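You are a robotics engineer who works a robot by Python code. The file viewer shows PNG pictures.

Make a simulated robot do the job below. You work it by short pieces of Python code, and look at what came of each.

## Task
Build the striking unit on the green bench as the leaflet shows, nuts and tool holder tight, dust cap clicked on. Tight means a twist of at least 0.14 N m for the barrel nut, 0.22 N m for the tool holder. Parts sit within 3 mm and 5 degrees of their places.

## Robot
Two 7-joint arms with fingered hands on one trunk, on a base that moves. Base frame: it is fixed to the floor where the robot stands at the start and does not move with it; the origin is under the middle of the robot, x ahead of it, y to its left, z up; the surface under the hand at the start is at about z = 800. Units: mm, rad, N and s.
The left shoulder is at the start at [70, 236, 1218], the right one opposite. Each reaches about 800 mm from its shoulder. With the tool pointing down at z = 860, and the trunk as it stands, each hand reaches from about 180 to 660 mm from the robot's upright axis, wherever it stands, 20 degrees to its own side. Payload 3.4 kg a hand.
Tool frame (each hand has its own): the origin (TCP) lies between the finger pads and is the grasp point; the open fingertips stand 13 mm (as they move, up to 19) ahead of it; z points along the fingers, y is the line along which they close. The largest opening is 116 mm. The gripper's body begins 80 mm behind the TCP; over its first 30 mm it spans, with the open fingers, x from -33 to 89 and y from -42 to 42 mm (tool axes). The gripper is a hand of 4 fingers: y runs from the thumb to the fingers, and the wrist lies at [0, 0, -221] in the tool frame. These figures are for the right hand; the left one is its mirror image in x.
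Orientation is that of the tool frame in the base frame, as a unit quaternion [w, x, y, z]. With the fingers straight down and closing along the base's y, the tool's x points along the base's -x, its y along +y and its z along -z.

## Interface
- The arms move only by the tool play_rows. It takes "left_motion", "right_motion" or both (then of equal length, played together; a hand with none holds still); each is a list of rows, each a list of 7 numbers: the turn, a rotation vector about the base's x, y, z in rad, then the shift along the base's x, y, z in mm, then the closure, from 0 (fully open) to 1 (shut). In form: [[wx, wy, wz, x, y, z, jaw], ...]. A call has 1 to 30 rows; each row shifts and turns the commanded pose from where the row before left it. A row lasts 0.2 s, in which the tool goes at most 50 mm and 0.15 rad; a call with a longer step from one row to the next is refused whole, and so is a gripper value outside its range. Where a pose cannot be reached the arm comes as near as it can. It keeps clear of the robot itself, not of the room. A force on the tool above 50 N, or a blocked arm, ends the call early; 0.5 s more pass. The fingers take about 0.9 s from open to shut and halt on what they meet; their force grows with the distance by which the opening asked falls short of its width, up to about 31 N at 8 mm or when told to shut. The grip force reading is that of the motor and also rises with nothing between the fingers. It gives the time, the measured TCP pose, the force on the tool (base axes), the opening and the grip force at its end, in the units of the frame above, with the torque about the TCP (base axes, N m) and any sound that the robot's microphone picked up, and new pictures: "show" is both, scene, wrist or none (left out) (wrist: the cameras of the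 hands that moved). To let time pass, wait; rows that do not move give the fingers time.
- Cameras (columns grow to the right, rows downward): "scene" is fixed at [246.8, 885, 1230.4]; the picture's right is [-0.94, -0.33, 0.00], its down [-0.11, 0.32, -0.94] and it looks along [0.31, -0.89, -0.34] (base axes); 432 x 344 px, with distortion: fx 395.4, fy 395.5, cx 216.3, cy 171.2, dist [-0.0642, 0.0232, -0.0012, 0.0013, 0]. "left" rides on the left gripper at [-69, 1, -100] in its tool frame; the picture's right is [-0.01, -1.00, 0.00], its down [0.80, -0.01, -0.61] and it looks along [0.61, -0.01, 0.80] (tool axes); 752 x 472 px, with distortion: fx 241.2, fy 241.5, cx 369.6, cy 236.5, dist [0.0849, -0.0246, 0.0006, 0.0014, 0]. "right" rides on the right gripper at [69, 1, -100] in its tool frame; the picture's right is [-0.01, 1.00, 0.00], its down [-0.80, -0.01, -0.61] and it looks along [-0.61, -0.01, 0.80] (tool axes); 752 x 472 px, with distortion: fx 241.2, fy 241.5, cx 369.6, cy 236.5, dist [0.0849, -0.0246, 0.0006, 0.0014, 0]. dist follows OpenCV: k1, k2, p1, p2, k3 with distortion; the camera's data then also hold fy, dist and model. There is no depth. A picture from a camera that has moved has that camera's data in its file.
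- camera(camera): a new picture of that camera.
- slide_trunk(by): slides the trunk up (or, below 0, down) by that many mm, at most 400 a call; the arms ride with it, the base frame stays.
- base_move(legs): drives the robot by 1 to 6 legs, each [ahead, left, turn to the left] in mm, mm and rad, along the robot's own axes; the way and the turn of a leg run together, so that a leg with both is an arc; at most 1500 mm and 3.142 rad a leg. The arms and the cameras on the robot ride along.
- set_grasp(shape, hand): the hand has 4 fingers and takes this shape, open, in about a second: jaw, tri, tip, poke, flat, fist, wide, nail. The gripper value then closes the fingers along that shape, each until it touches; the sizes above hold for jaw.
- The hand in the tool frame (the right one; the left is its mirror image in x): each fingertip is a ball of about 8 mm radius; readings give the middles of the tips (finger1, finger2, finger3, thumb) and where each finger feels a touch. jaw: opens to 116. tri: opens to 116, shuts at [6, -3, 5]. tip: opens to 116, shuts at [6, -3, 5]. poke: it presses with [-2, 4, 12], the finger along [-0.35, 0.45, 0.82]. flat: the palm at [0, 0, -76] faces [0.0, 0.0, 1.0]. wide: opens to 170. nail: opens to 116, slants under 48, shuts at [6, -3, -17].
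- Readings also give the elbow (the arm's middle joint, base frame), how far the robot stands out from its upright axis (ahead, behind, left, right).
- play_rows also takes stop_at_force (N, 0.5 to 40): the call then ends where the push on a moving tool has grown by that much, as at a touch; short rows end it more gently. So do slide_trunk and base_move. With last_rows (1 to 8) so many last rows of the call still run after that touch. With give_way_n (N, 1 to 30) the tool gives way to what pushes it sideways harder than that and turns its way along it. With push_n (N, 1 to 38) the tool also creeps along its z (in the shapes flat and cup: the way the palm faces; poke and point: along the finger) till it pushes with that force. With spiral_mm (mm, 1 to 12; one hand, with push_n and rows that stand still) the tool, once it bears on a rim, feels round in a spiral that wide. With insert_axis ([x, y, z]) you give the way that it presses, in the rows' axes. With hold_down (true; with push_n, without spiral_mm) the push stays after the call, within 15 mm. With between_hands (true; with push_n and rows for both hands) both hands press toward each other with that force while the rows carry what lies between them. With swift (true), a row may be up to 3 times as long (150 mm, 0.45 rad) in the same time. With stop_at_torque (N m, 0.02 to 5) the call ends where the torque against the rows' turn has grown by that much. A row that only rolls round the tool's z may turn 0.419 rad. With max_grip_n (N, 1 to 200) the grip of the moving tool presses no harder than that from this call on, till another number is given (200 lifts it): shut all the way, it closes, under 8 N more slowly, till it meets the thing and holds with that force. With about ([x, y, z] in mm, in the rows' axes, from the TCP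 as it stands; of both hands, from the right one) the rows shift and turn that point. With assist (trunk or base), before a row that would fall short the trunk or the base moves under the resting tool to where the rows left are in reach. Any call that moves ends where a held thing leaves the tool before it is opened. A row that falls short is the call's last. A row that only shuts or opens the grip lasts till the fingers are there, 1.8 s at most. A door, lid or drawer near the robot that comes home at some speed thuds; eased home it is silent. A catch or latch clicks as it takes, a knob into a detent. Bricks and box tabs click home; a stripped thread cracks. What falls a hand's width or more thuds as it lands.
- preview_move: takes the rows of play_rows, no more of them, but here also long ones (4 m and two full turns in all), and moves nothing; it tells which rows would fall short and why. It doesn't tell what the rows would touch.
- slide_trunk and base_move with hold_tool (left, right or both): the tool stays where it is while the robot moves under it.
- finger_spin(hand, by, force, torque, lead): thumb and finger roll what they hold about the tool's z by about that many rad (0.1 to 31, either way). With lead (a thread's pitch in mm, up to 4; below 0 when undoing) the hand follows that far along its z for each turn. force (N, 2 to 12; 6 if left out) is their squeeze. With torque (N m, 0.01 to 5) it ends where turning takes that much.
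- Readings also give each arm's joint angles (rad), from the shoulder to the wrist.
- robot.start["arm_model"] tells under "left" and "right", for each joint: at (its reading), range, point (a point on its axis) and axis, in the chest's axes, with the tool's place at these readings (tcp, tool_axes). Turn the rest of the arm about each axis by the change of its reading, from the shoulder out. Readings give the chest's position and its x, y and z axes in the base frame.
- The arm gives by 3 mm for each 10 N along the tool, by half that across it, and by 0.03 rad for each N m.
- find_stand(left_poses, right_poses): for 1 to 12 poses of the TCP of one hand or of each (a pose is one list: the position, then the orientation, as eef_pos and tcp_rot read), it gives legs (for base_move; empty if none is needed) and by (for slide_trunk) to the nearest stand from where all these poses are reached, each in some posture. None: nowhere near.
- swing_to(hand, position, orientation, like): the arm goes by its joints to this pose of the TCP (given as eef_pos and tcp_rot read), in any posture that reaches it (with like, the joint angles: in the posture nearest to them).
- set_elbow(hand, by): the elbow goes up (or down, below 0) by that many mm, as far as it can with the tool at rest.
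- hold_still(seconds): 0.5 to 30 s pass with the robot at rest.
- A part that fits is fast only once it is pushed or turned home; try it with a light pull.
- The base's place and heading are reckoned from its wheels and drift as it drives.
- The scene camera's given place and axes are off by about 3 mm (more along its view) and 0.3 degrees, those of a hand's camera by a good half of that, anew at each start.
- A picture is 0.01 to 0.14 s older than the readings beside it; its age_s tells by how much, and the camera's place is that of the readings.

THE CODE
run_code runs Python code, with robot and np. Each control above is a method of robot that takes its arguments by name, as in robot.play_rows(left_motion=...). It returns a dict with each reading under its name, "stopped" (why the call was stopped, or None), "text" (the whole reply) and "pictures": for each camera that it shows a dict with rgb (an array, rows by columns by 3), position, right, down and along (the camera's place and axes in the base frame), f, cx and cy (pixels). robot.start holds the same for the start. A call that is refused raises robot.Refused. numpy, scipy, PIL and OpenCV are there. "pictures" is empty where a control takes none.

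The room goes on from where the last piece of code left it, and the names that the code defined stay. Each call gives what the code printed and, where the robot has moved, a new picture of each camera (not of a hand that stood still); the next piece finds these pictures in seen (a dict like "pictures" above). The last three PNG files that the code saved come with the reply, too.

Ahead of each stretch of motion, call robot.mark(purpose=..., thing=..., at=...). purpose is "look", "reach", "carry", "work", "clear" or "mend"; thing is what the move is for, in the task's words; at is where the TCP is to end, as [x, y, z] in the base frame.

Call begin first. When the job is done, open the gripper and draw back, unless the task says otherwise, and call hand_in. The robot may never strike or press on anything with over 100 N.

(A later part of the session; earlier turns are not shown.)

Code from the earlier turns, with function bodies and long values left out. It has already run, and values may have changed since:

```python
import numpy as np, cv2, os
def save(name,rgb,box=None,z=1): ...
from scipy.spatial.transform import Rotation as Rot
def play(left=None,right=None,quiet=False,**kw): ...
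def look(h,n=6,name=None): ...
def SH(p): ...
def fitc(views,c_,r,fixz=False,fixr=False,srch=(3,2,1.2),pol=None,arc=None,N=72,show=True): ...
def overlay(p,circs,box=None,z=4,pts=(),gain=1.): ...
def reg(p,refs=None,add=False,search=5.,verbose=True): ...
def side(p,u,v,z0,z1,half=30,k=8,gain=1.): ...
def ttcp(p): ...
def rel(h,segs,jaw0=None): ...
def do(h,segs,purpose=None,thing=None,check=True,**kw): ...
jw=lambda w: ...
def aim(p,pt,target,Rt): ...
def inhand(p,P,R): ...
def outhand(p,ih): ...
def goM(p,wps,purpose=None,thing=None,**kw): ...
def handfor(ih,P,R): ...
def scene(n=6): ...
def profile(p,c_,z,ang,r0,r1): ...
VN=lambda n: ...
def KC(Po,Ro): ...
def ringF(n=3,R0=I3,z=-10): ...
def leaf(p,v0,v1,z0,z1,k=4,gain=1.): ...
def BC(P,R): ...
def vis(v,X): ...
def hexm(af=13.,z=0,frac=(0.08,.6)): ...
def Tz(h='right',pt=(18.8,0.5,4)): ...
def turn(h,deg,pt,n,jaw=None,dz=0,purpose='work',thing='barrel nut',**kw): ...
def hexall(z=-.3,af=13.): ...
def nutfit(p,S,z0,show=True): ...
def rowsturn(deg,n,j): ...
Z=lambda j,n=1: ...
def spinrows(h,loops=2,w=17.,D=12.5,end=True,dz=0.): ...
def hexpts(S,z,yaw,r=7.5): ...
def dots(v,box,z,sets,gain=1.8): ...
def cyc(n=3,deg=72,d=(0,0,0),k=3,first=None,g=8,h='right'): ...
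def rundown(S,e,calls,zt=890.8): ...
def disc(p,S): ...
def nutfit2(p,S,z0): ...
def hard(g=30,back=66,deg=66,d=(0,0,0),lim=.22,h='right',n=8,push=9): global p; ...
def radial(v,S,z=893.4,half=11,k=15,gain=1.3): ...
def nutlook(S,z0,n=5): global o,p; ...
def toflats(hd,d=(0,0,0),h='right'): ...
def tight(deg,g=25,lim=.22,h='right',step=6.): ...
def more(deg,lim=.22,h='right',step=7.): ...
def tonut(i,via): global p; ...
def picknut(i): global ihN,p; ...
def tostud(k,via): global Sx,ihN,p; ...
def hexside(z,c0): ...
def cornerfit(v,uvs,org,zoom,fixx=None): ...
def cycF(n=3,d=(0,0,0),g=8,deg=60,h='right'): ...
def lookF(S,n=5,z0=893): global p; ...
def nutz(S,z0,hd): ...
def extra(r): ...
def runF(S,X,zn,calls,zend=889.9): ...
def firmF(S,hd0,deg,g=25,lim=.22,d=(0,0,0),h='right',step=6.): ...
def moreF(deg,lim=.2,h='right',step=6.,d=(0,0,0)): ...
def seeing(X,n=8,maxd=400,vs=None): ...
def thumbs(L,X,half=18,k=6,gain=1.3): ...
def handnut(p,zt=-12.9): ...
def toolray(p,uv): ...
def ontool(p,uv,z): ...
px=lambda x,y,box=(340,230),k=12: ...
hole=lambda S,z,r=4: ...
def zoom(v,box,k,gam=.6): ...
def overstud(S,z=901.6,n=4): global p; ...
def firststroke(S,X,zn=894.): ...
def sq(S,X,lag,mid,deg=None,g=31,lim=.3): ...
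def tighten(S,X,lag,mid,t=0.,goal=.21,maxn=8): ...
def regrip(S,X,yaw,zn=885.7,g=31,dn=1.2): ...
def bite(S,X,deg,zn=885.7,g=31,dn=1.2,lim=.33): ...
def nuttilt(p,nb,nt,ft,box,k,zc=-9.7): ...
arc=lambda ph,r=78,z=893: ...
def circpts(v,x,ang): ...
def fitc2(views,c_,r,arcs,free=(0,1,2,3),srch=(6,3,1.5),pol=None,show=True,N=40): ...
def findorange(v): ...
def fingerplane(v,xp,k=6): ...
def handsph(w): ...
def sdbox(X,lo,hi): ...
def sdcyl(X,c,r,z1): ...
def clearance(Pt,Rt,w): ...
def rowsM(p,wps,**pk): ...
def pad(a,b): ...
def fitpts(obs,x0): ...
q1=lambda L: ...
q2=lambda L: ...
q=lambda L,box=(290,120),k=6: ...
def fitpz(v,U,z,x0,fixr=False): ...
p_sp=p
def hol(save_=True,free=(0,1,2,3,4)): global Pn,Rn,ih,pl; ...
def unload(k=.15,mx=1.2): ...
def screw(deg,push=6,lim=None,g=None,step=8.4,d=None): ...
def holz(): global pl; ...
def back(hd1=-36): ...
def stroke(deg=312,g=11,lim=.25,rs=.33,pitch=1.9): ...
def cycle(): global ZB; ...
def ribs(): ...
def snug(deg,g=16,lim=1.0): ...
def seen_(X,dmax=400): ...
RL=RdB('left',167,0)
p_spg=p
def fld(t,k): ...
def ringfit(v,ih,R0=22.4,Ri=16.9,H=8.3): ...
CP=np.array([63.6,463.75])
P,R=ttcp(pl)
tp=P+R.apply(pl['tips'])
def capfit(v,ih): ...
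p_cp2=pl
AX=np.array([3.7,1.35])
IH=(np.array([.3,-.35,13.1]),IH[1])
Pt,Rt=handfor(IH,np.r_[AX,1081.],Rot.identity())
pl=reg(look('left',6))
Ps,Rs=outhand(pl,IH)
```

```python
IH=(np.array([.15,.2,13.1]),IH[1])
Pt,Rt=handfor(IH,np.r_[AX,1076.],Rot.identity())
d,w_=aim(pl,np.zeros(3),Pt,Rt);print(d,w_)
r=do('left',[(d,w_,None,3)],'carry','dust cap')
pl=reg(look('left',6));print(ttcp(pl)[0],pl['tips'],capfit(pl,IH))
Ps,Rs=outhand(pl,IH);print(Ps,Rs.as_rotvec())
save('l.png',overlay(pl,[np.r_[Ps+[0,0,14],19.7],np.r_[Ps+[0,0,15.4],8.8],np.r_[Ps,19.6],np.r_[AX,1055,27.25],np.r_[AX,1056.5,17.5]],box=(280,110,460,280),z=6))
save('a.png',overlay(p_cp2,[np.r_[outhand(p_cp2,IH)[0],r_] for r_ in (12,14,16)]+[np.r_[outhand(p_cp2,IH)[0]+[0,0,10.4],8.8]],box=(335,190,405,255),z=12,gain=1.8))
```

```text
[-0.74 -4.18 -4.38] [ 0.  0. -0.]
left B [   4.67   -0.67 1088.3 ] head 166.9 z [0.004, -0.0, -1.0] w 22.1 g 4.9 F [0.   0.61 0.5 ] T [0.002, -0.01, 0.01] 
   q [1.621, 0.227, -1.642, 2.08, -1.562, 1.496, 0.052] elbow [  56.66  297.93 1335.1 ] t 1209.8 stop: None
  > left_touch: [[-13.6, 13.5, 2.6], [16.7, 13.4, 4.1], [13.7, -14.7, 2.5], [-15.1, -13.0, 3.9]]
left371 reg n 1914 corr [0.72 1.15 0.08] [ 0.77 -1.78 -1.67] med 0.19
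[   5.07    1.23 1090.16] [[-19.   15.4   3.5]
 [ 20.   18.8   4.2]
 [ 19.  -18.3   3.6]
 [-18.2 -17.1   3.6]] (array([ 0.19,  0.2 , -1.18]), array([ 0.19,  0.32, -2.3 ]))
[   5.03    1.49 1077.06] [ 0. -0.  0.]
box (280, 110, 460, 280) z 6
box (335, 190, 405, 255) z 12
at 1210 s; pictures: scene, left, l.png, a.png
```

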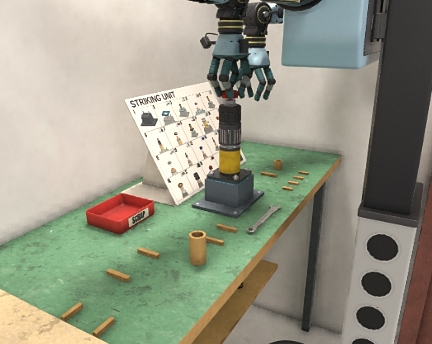

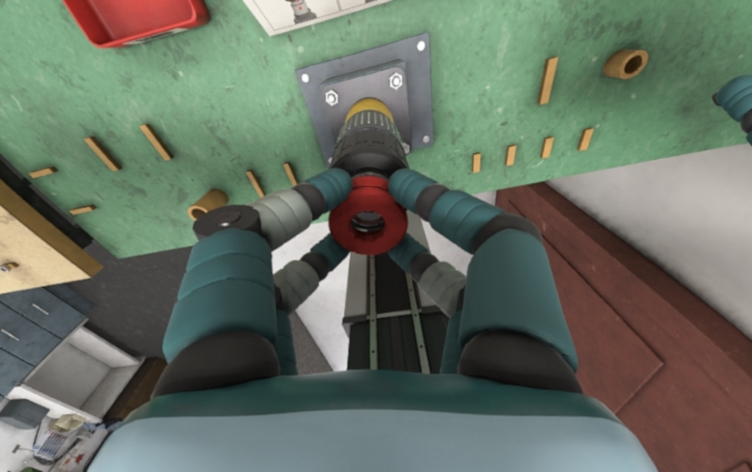

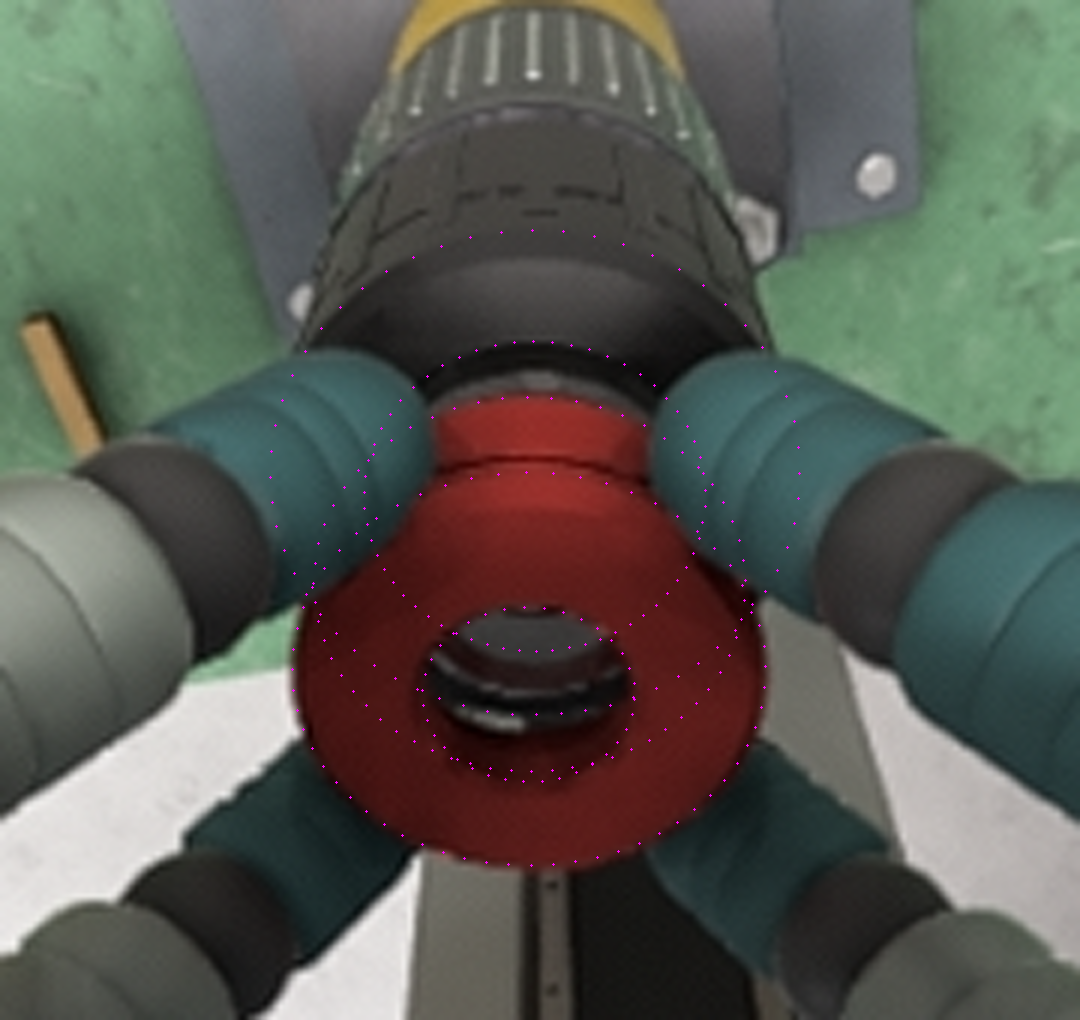

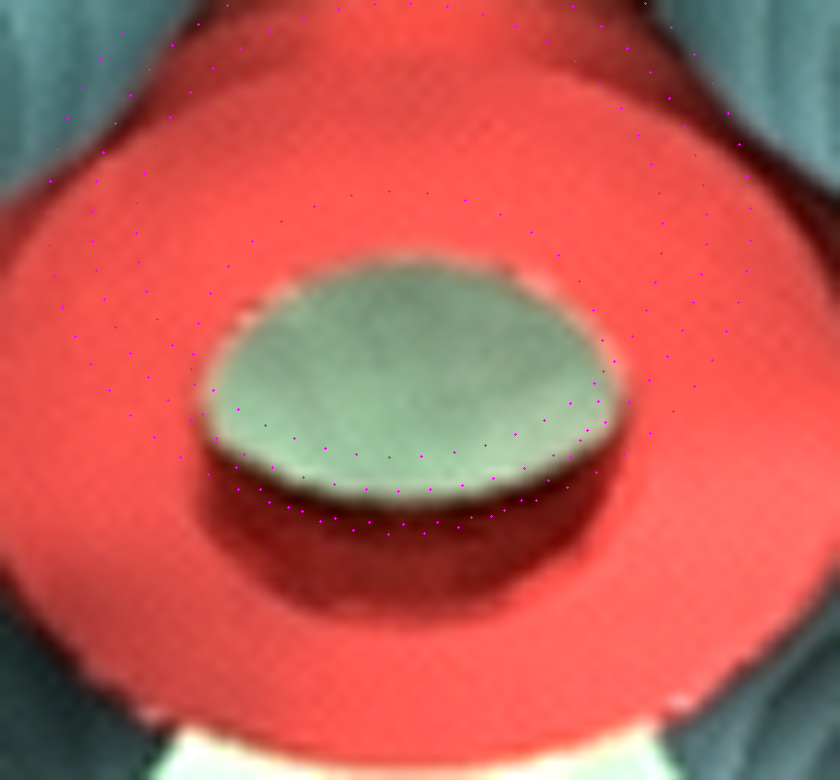

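```python
r=do('left',[((-1.2,-.1,-2),None,None,2),((0,0,-11.5),None,None,8)],'carry','dust cap',stop_at_force=2)
pl=reg(look('left',6));print(ttcp(pl)[0],pl['tips'],capfit(pl,IH))
Ps,Rs=outhand(pl,IH);print(Ps,Rs.as_rotvec())
save('l.png',overlay(pl,[np.r_[Ps+[0,0,14],19.7],np.r_[Ps+[0,0,15.4],8.8],np.r_[Ps,19.6],np.r_[AX,1055,27.25],np.r_[AX,1056.5,17.5]],box=(280,110,460,280),z=6))
s=scene(6);save('s.png',s['rgb'],box=(200,75,260,155),z=11)
```

```text
left B [   3.53   -0.54 1082.9 ] head 166.9 z [0.004, -0.0, -1.0] w 22.1 g 5.7 F [-0.63  1.42 -2.7 ] T [0.023, -0.017, 0.0] 
   q [1.611, 0.222, -1.658, 2.079, -1.58, 1.485, 0.058] elbow [  55.95  297.31 1330.3 ] t 1211.8 stop: stopped in row 8 (left hand): the force on the tool changed by as much as was asked; the commanded pose now lies on the row's line, as far along as the tool got
  > left_touch: [[-14.6, 13.4, 3.4], [15.8, 14.2, 3.5], [14.1, -14.4, 3.0], [-15.5, -12.0, 4.1]]
  > stopped in row 8 (left hand): the force on the tool changed by as much as was asked; the commanded pose now lies on the row's line, as far along as the tool got
left372 reg n 1881 corr [ 1.7   2.37 -0.46] [-0.07 -0.27 -2.08] med 0.2
[   3.95    0.6  1082.56] [[-19.5  16.    3.8]
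 [ 20.   18.8   4.2]
 [ 19.7 -18.4   3.7]
 [-18.2 -17.1   3.6]] (array([ 0.06,  0.41, -1.23]), array([-0.07,  0.61, -2.3 ]))
[   3.91    0.85 1069.46] [-0. -0.  0.]
box (280, 110, 460, 280) z 6
at 1212 s; pictures: scene, left, l.png, s.png
```

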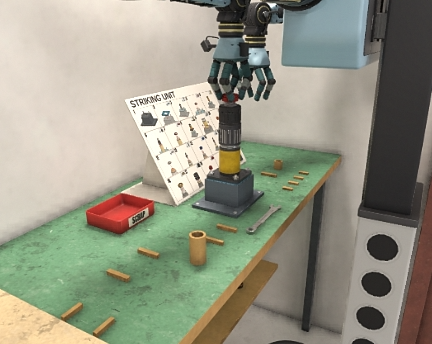

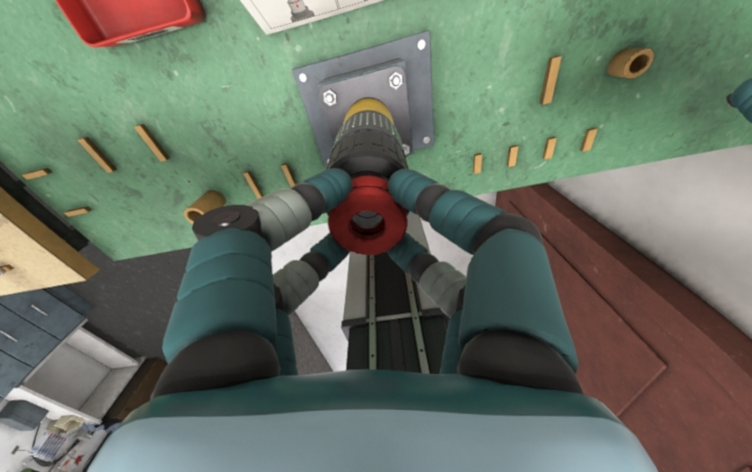

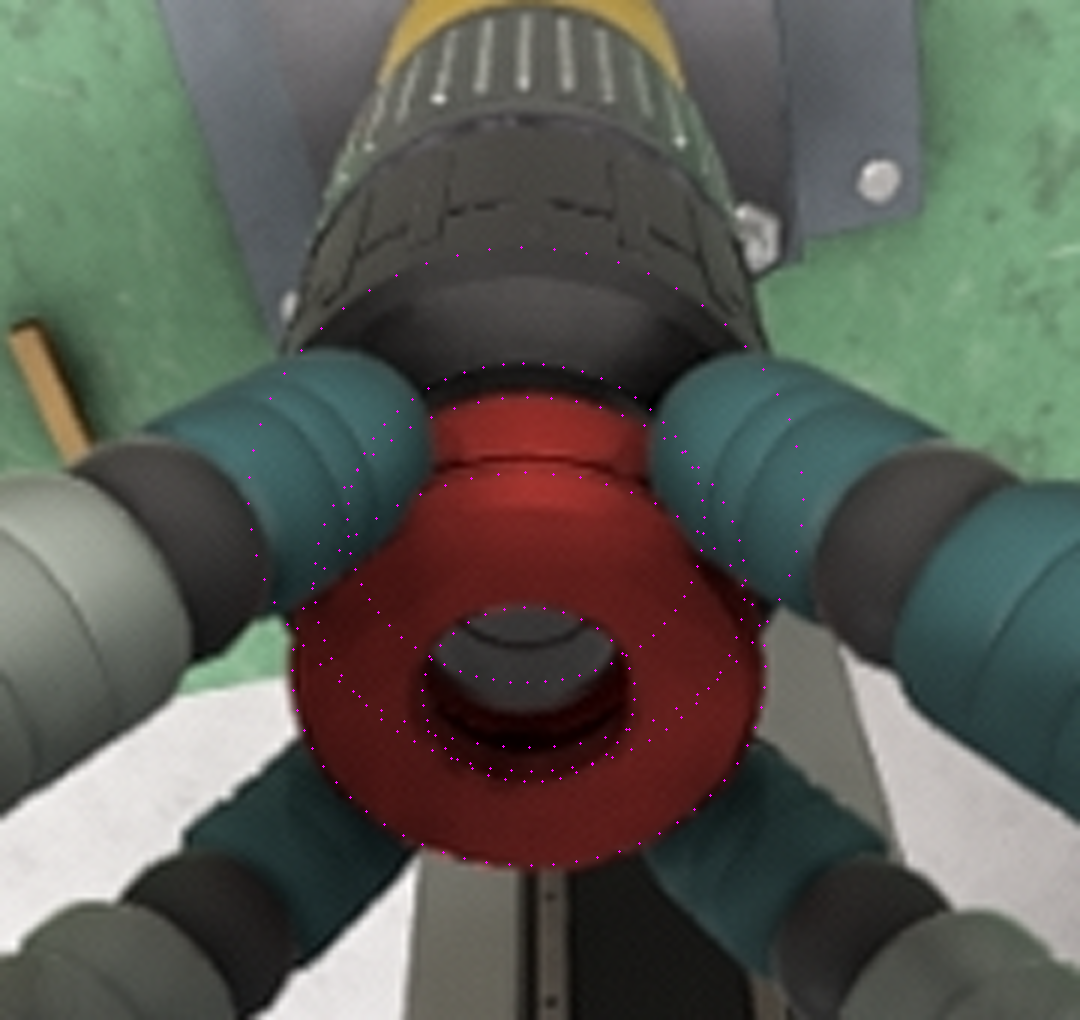

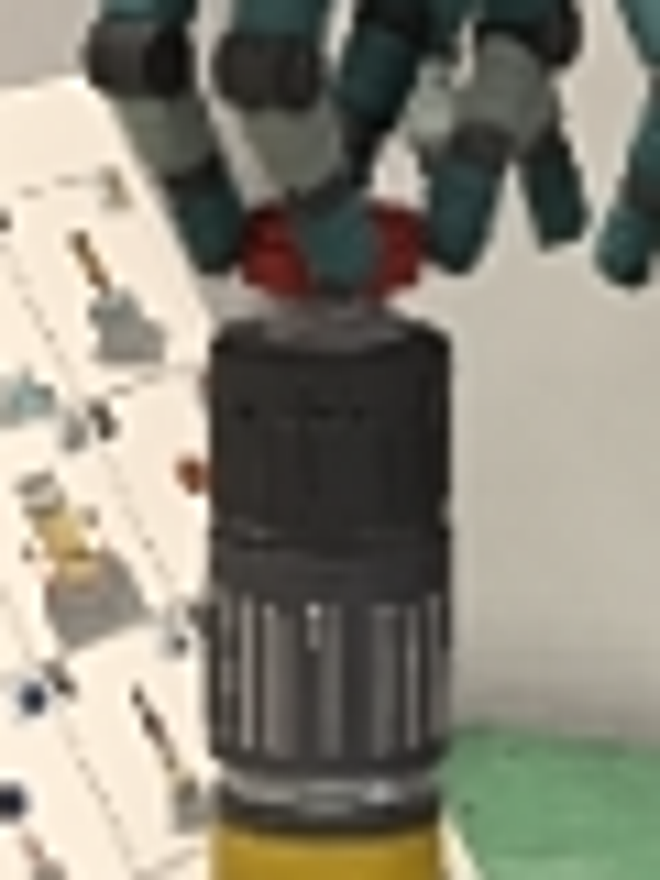

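```python
r=do('left',[((0,0,0),None,None,2),((0,.3,-9.5),None,None,9),((0,0,0),None,None,2)],'work','dust cap',stop_at_force=20,max_grip_n=8)
pl=reg(look('left',6));print(ttcp(pl)[0],pl['tips'],capfit(pl,IH))
Ps,Rs=outhand(pl,IH);print(Ps,Rs.as_rotvec())
save('l.png',overlay(pl,[np.r_[Ps+[0,0,14],19.7],np.r_[Ps+[0,0,15.4],8.8],np.r_[Ps,19.6],np.r_[AX,1055,27.25],np.r_[AX,1056.5,17.5]],box=(280,110,460,280),z=6))
s=scene(6);save('s.png',s['rgb'],box=(200,75,260,155),z=11)
```

```text
left B [   1.99    0.22 1074.2 ] head 166.9 z [0.006, 0.002, -1.0] w 20.1 g 8.0 F [0.62 2.43 4.1 ] T [-0.007, -0.021, 0.03] 
   q [1.6, 0.218, -1.674, 2.077, -1.599, 1.475, 0.059] elbow [  56.94  296.15 1329.1 ] t 1214.6 stop: None
  > left_touch: [[-15.0, 11.9, 3.3], [16.2, 13.6, 3.9], [14.2, -14.4, 4.2], [-15.1, -12.1, 4.3]]
left373 reg n 1866 corr [ 1.52  1.11 -1.33] [-1.25 -0.53 -0.89] med 0.2
[   3.6     0.39 1075.9 ] [[-19.   15.7   3.8]
 [ 18.8  17.    4.5]
 [ 18.6 -17.    4.2]
 [-17.7 -15.1   4.1]] (array([-0.11,  0.48, -1.86]), array([ 0.22,  0.52, -2.3 ]))
[   3.57    0.63 1062.8 ] [-0. -0.  0.]
box (280, 110, 460, 280) z 6
at 1215 s; pictures: scene, left, l.png, s.png
```

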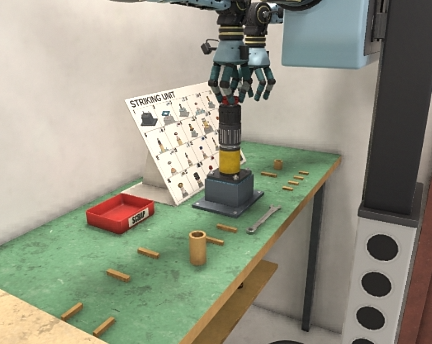

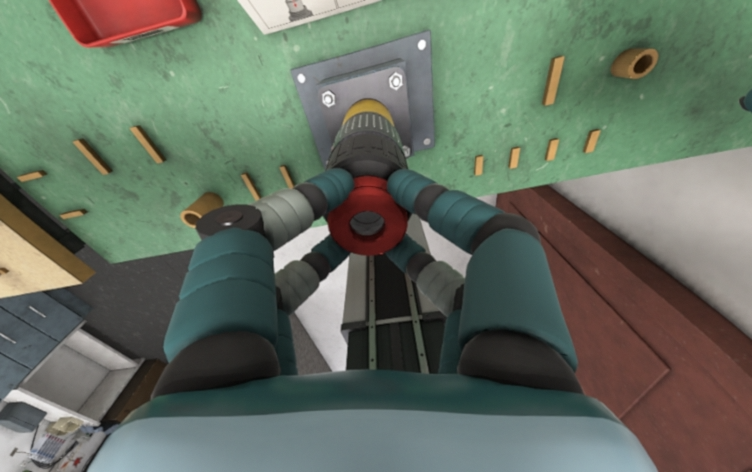

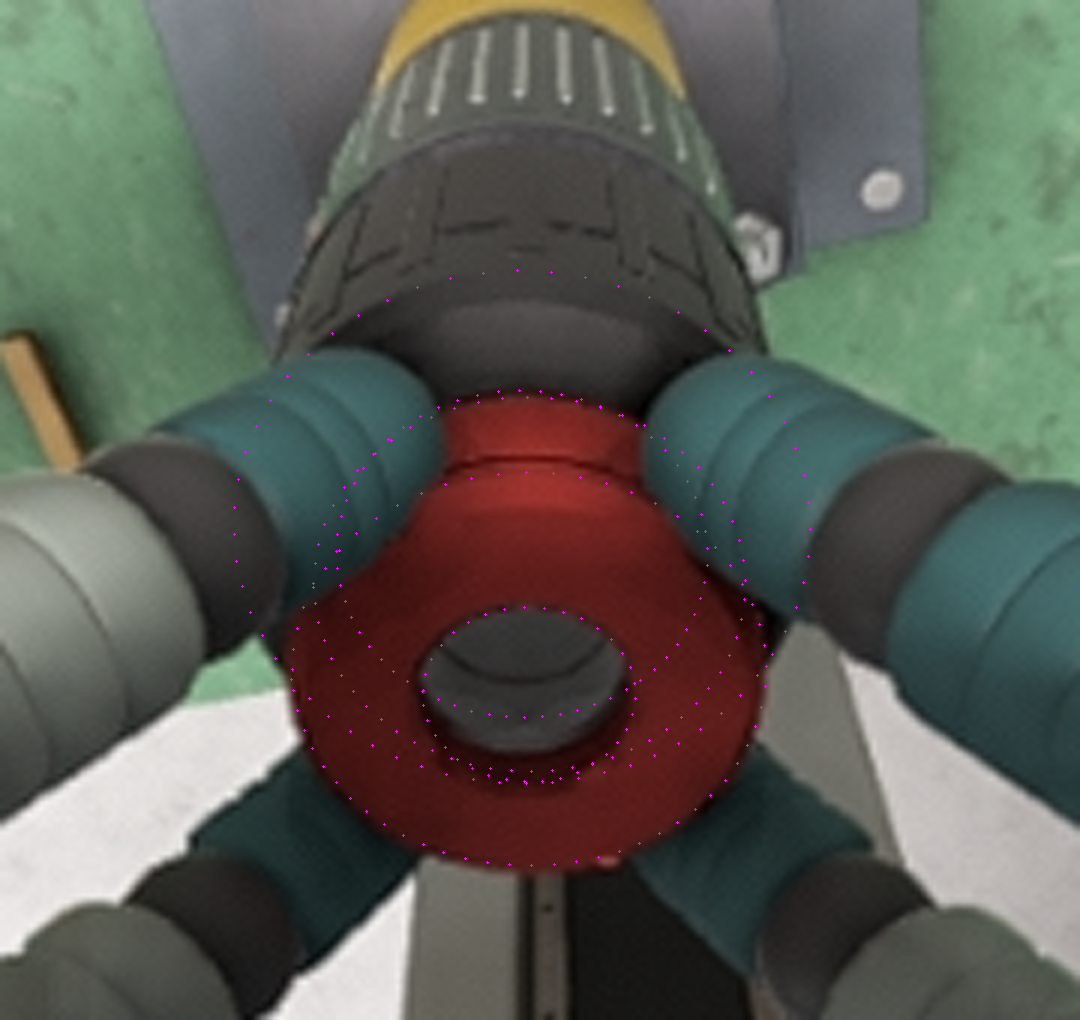

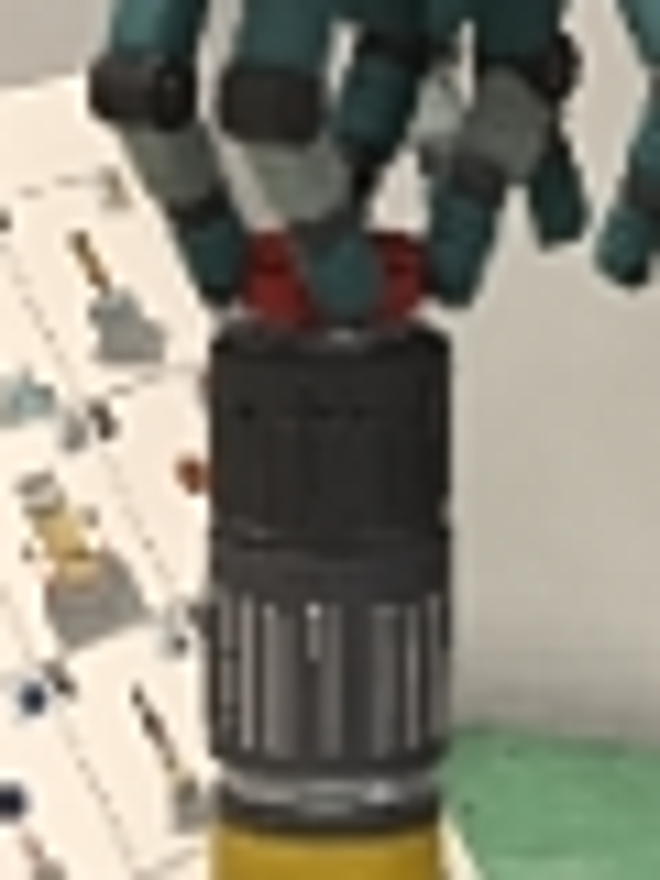

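```python
p_cpa=pl
r=do('left',[((0,.5,-4.5),None,None,5),((0,0,0),None,None,2)],'work','dust cap',stop_at_force=18)
pl=reg(look('left',6));print(ttcp(pl)[0],pl['tips'],capfit(pl,IH))
Ps,Rs=outhand(pl,IH);print(Ps,Rs.as_rotvec())
save('l.png',overlay(pl,[np.r_[Ps+[0,0,14],19.7],np.r_[Ps+[0,0,15.4],8.8],np.r_[Ps,19.6],np.r_[AX,1055,27.25]],box=(280,110,460,280),z=6))
s=scene(6);save('s.png',s['rgb'],box=(200,75,260,155),z=11)
save('a.png',np.hstack([zoom(v,(335,195,405,255),9,gam=.55) for v in (p_cpa,pl)]))
```

```text
left B [   2.68   -0.28 1072.1 ] head 166.9 z [0.006, 0.002, -1.0] w 20.3 g 8.3 F [-0.13  2.71 12.8 ] T [0.012, 0.053, 0.01] 
   q [1.595, 0.222, -1.677, 2.075, -1.604, 1.471, 0.054] elbow [  57.99  297.84 1326.  ] t 1216.2 stop: None
  > left_touch: [[-14.3, 12.1, 4.8], [16.9, 12.7, 3.5], [14.2, -12.5, 3.7], [-14.9, -12.4, 4.3]]
  > heard: snap
left374 reg n 1850 corr [ 0.67  0.44 -0.61] [ 1.09 -0.25 -2.31] med 0.2
[   3.56    0.96 1073.82] [[-19.   15.7   3.8]
 [ 18.8  17.    4.5]
 [ 18.6 -17.    4.2]
 [-17.7 -15.1   4.1]] (array([-0.07,  0.47, -2.8 ]), array([ 0.88,  0.62, -2.3 ]))
[   3.53    1.2  1060.72] [-0. -0.  0.]
box (280, 110, 460, 280) z 6
at 1216 s; pictures: scene, l.png, s.png, a.png
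```

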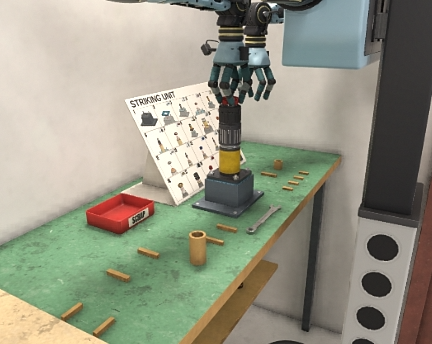

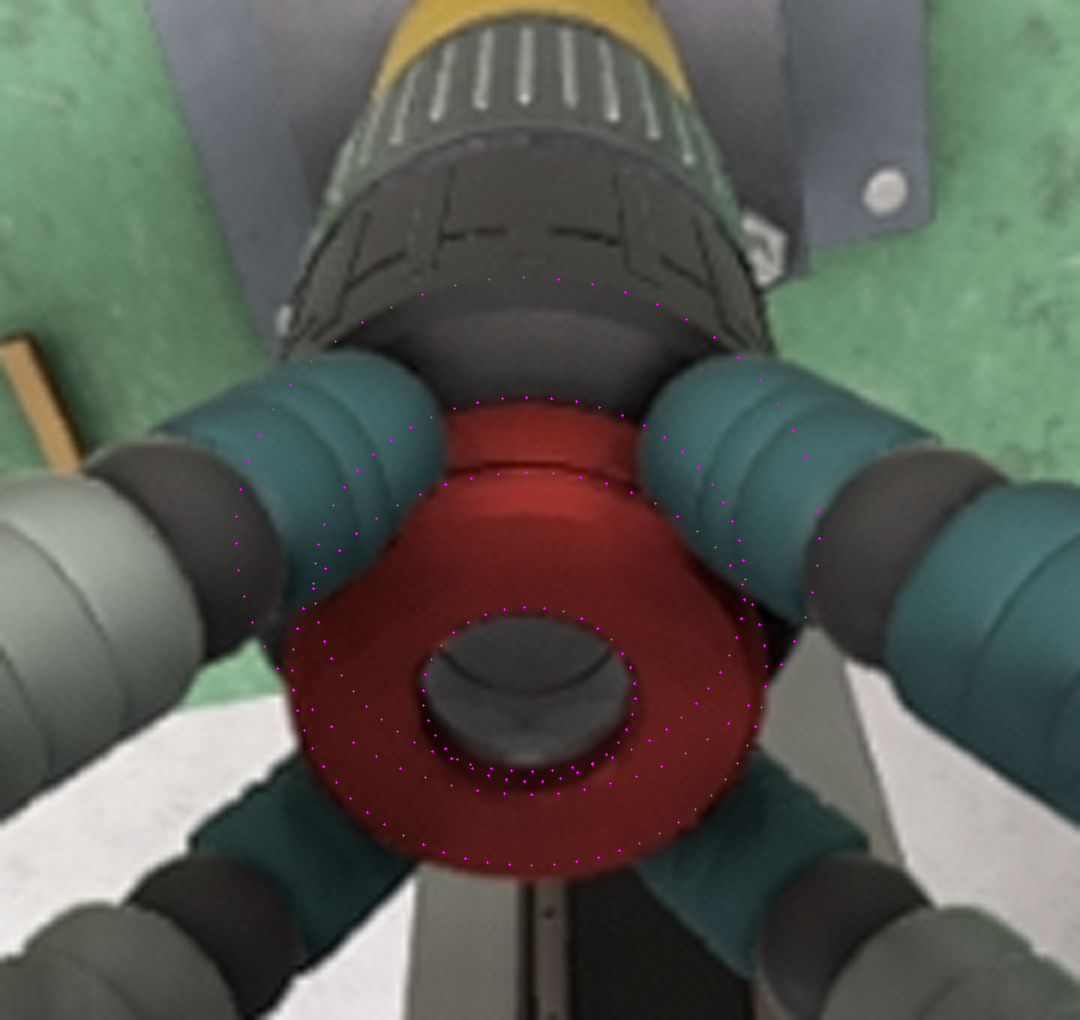

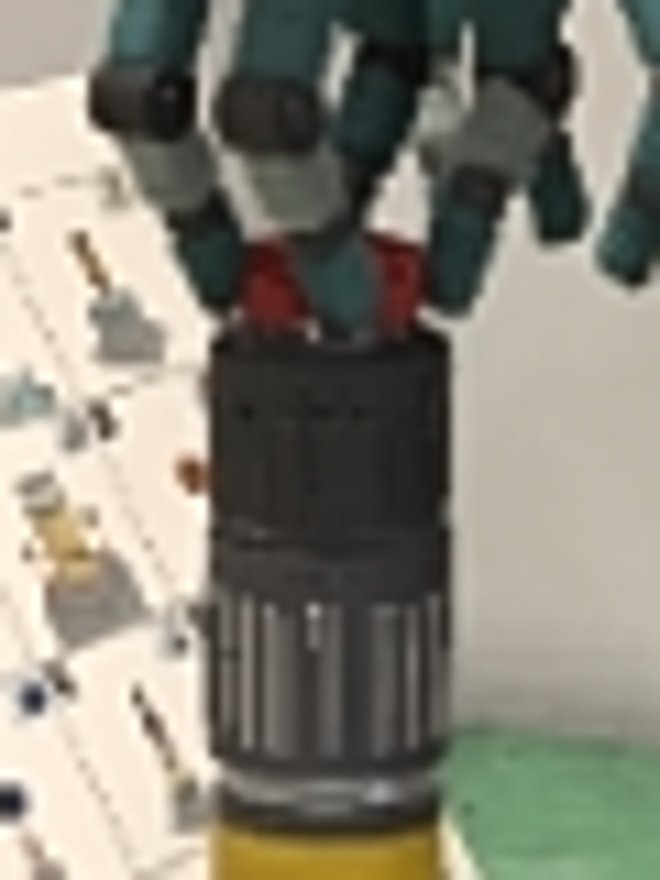

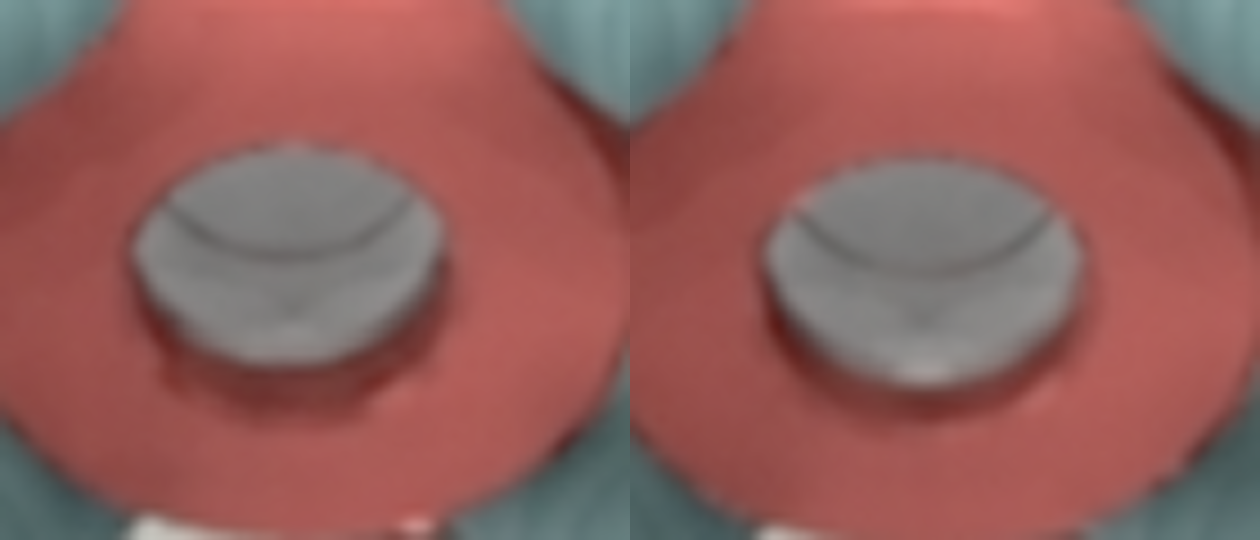

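```python
p_cpb=pl
def capz(v):
    x=fitc([v],(*AX,1076.),19.8,fixr=True,srch=(3,2,1.2),arc=(0,100),show=False);return x[:3].round(2)
print(capz(pl))
r=do('left',[((0,.4,6.),None,None,5),((0,0,0),None,None,3)],'work','dust cap')
pl=reg(look('left',6));print(ttcp(pl)[0],pl['tips'],capz(pl))
save('a.png',np.hstack([zoom(v,(335,195,405,255),9,gam=.55) for v in (p_cpb,pl)]))
```

```text
[   3.75    1.41 1076.65]
left B [   2.     -0.49 1073.7 ] head 166.9 z [0.004, 0.002, -1.0] w 20.3 g 7.7 F [ 2.15 -0.16 -1.5 ] T [-0.021, 0.007, -0.01] 
   q [1.599, 0.223, -1.674, 2.084, -1.6, 1.473, 0.061] elbow [  56.15  299.17 1325.4 ] t 1217.9 stop: None
  > left_touch: [[-14.9, 12.2, 2.6], [16.2, 12.2, 4.3], [13.6, -13.9, 3.6], [-14.6, -11.6, 4.4]]
left375 reg n 1859 corr [-0.49  1.52 -0.3 ] [ 0.57 -0.14 -0.46] med 0.2
[   3.49    1.25 1075.17] [[-19.   15.7   3.8]
 [ 18.8  17.    4.5]
 [ 18.6 -17.    4.2]
 [-17.7 -15.1   4.1]] [   3.96    1.4  1076.9 ]
at 1218 s; pictures: scene, a.png
```

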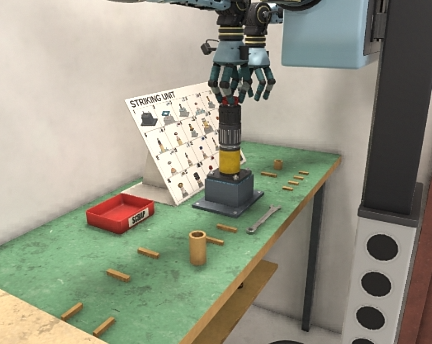

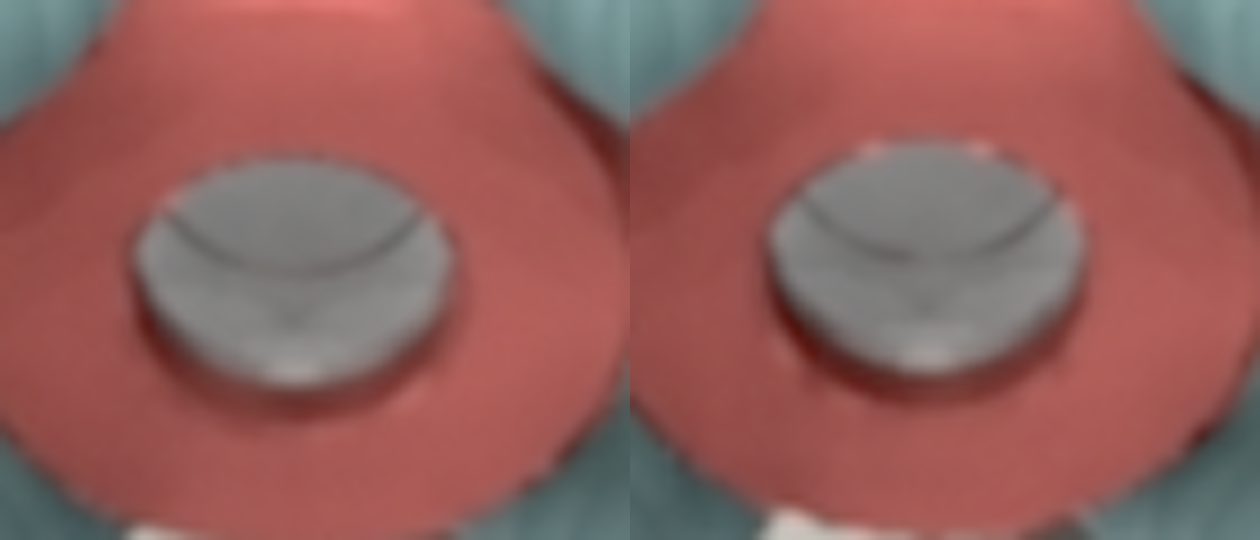

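```python
p_cpc=pl
r=do('left',[((0,0,1.7),None,None,2),((0,0,0),None,None,4)],'work','dust cap')
pl=reg(look('left',6));print(ttcp(pl)[0],pl['tips'],capz(pl))
save('a.png',np.hstack([zoom(v,(335,195,405,255),9,gam=.55) for v in (p_cpb,pl)]))
```

```text
left B [   2.04   -0.68 1074.1 ] head 166.9 z [0.004, 0.002, -1.0] w 20.0 g 7.7 F [ 0.58  1.41 -3.  ] T [0.03, 0.005, -0.05] 
   q [1.6, 0.222, -1.674, 2.082, -1.599, 1.475, 0.061] elbow [  55.51  298.15 1327.  ] t 1219.2 stop: None
  > left_touch: [[-15.2, 12.6, 3.5], [15.7, 12.4, 4.6], [14.1, -13.2, 4.2], [-15.2, -12.2, 4.3]]
left376 reg n 1861 corr [-0.53  1.47 -0.31] [ 0.59 -0.27 -0.48] med 0.2
[   3.47    1.05 1075.57] [[-19.   15.7   3.8]
 [ 18.8  17.    4.5]
 [ 18.6 -17.    4.2]
 [-17.7 -15.1   4.1]] [   3.61    1.45 1076.77]
at 1219 s; pictures: scene, a.png
```

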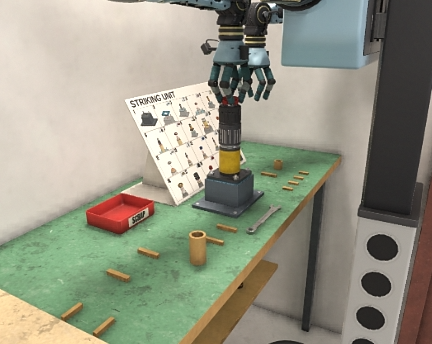

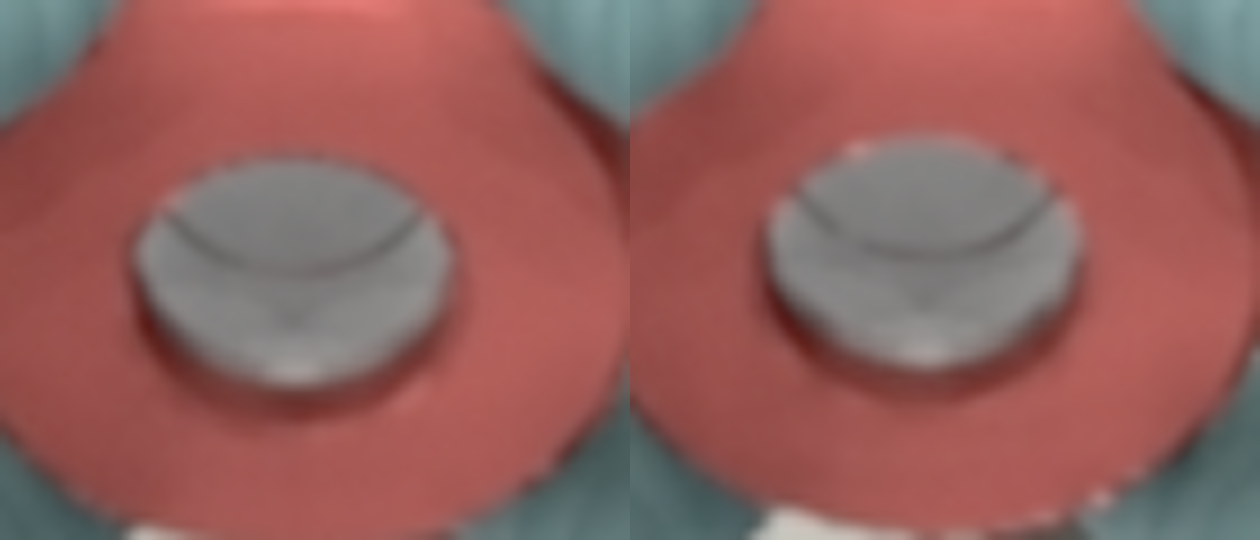

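```python
print([l for l in r['text'].split('\n') if 'force' in l])
r=do('left',[((0,0,1.2),None,None,1),((0,0,0),None,None,4)],'work','dust cap')
print([l for l in r['text'].split('\n') if 'force' in l])
pl=reg(look('left',6));print(ttcp(pl)[0],pl['tips'],capz(pl))
save('a.png',np.hstack([zoom(v,(335,195,405,255),9,gam=.55) for v in (p_cpb,pl)]))
```

```text
['left_wrist_force: [0.8, 1.3, -3.0]', 'left_mean force: [0.81, 1.4, -4.0]', 'left_grasp_force: 7.7', 'right_wrist_force: [-0.7, 0.2, -0.2]', 'right_mean force: [-0.18, -0.39, 0.19]', 'right_grasp_force: 0.0']
left B [   2.37    0.99 1074.5 ] head 166.8 z [0.004, -0.0, -1.0] w 19.6 g 8.6 F [ 1.97  0.32 -6.7 ] T [-0.026, -0.025, 0.0] 
   q [1.6, 0.223, -1.672, 2.086, -1.599, 1.475, 0.063] elbow [  56.33  300.61 1329.1 ] t 1220.3 stop: None
  > left_touch: [[-15.1, 12.7, 3.6], [15.7, 13.0, 4.1], [14.0, -14.0, 4.3], [-14.1, -12.2, 3.2]]
['left_wrist_force: [2.0, 0.0, -6.7]', 'left_mean force: [0.96, 0.55, -6.38]', 'left_grasp_force: 8.6', 'right_wrist_force: [-0.6, -0.4, -0.5]', 'right_mean force: [-0.18, 0.06, -0.16]', 'right_grasp_force: 0.2']
left377 reg n 1858 corr [ 2.82  0.78 -0.04] [-1.25 -0.96 -0.43] med 0.19
[   3.44    1.23 1076.04] [[-19.   15.7   3.8]
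 [ 18.8  17.    4.5]
 [ 18.6 -17.    4.2]
 [-18.6 -16.9   4.2]] [   4.05    1.4  1077.01]
at 1220 s; pictures: scene, a.png
```

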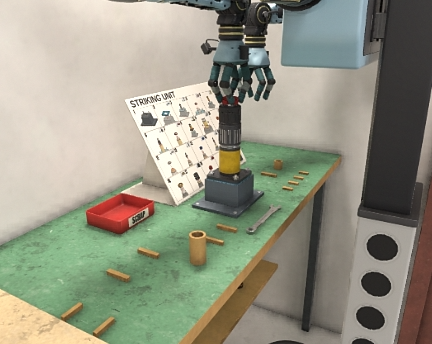

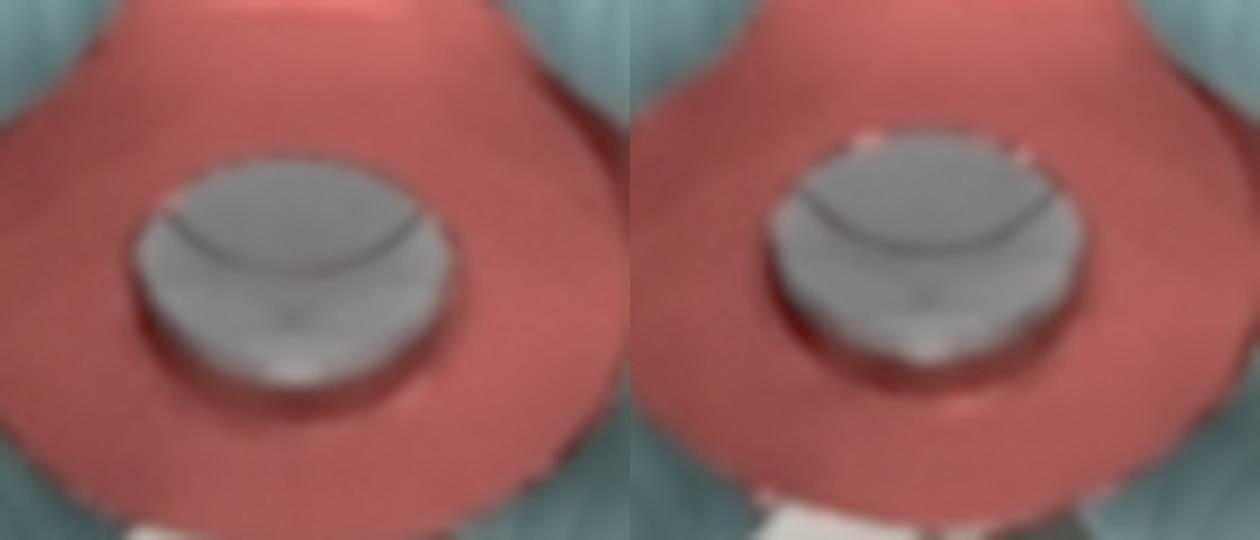

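```python
r=do('left',[((0,0,-2.5),None,None,1),((0,0,0),None,jw(50),3),((1,4,32),None,jw(60),3)],'clear','dust cap')
pl=reg(look('left',6));print(ttcp(pl)[0],capz(pl));p_fin=pl
xh=fitc([pl],(*AX,1078.),8.85,fixr=True,srch=(2,1.5,1.2))
save('l.png',overlay(pl,[np.r_[AX,1076.7,19.7],np.r_[AX,1078,8.8],np.r_[AX,1062.6,19.6],np.r_[AX,1055,27.25],np.r_[AX,1017.5,27.25]],box=(300,80,440,235),z=7,gain=1.2))
s=scene(8);save('s.png',s['rgb'],box=(180,85,280,225),z=7)
```

```text
left B [   2.1     4.59 1105.9 ] head 167.0 z [0.002, -0.0, -1.0] w 59.0 g 0.1 F [-1.1  -0.08  0.6 ] T [0.003, -0.02, -0.02] 
   q [1.644, 0.244, -1.602, 2.098, -1.522, 1.524, 0.051] elbow [  54.3   306.26 1340.8 ] t 1223.2 stop: None
left378 reg n 1912 corr [ 1.16  0.38 -0.56] [-0.38 -2.39 -0.09] med 0.2
[   3.99    5.13 1106.64] [   3.99    1.34 1077.37]
c [   5.3     1.25 1080.47] dia 17.70 n 69 med 0.29
box (300, 80, 440, 235) z 7
at 1223 s; pictures: scene, left, l.png, s.png
```

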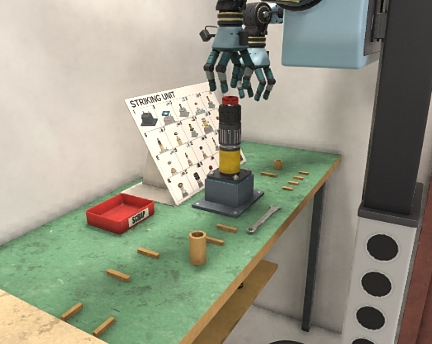

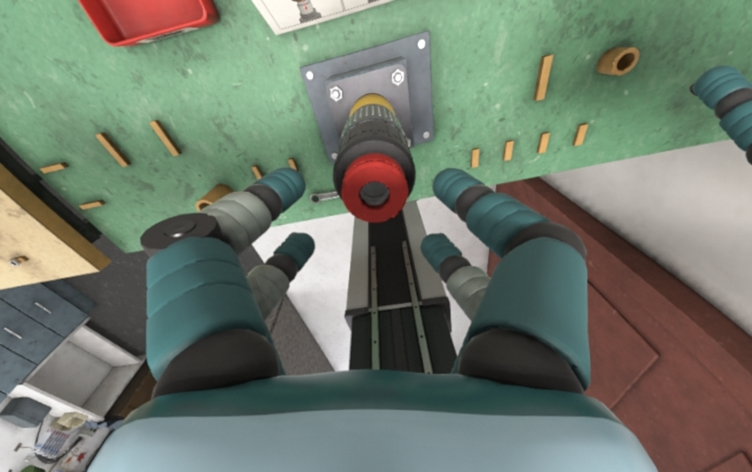

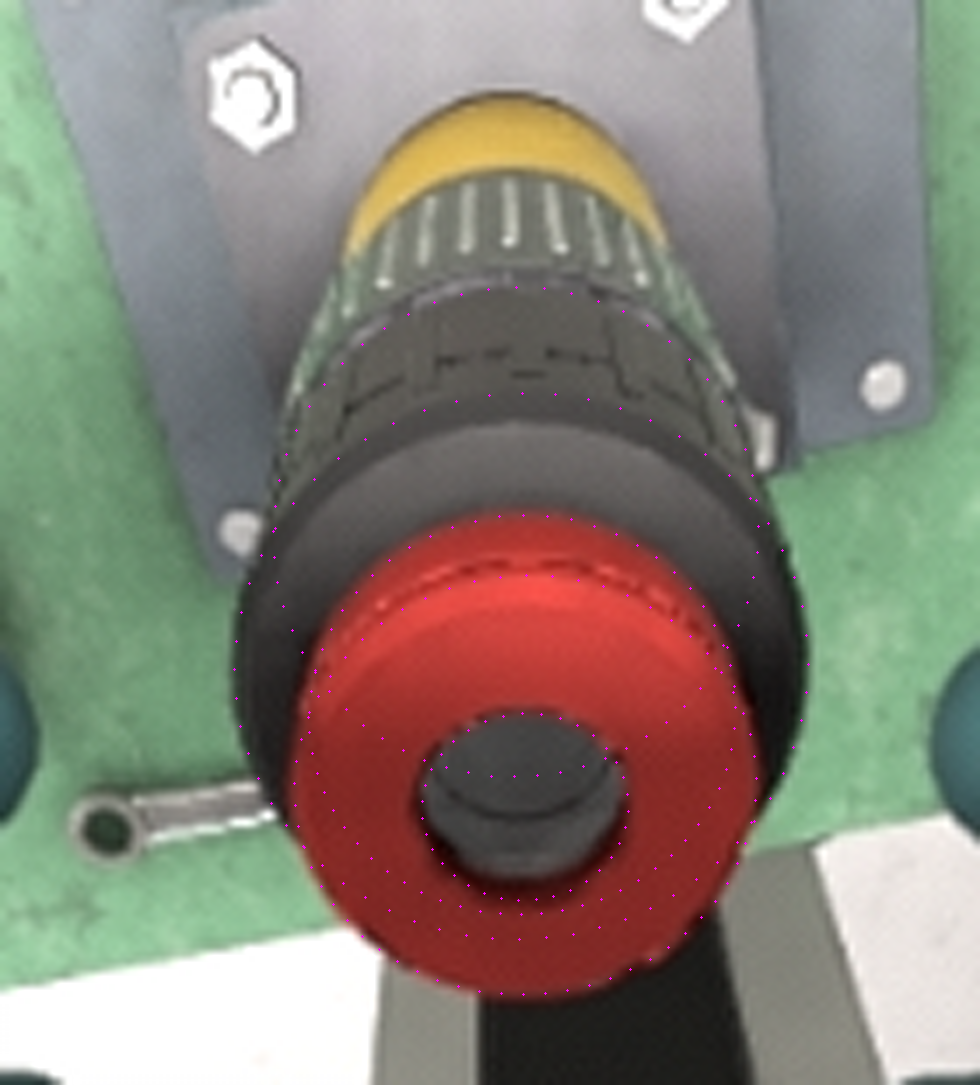

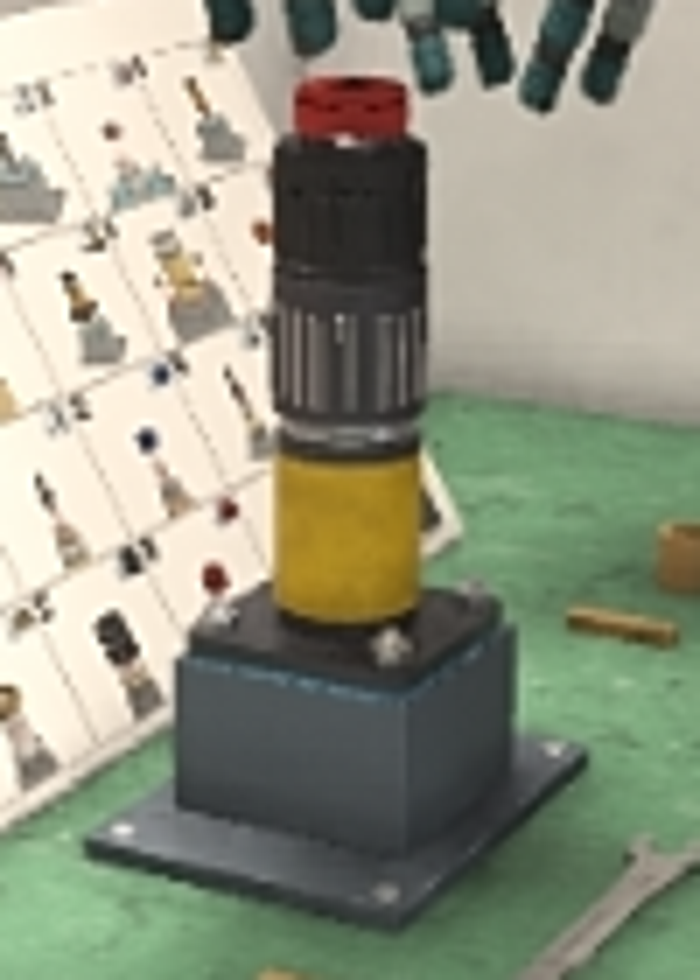

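```python
r=goM(pl,[((22,90,1108),RL,jw(80)),((45,235,1060),RL,0.)],'clear','striking unit',pk=dict(step=45))
pl=reg(look('left',6));p_end=pl
s=scene(8)
a=leaf(p_spg,-222,-172,806,866,k=12,gain=1.5)
b=leaf(p_sp,-222,-172,806,866,k=12,gain=1.5)
c=side(s,3.7,1.3,800,1095,half=100,k=2.8)
H=max(a.shape[0],c.shape[0]);f=lambda i:np.pad(i,((0,H-i.shape[0]),(0,0),(0,0)))
save('a.png',np.hstack([f(b),f(c)]))
save('b.png',side(pl,3.7,1.3,860,1095,half=60,k=4.5,gain=1.3))
save('s.png',s['rgb'],z=2.5)
```

```text
left B [  43.92  234.39 1060.2 ] head 166.9 z [-0.01, 0.004, -1.0] w 116.0 g 0.1 F [ 0.82 -1.29 -1.1 ] T [-0.005, -0.031, 0.0] 
   q [1.545, 1.182, -1.705, 2.398, -1.689, 1.477, -0.578] elbow [ -87.84  507.89 1316.8 ] t 1225.7 stop: None
left379 reg n 1228 corr [ 0.34 -0.09 -1.82] [-0.55 -1.42 -0.72] med 0.24
at 1226 s; pictures: scene, left, a.png, b.png, s.png
```

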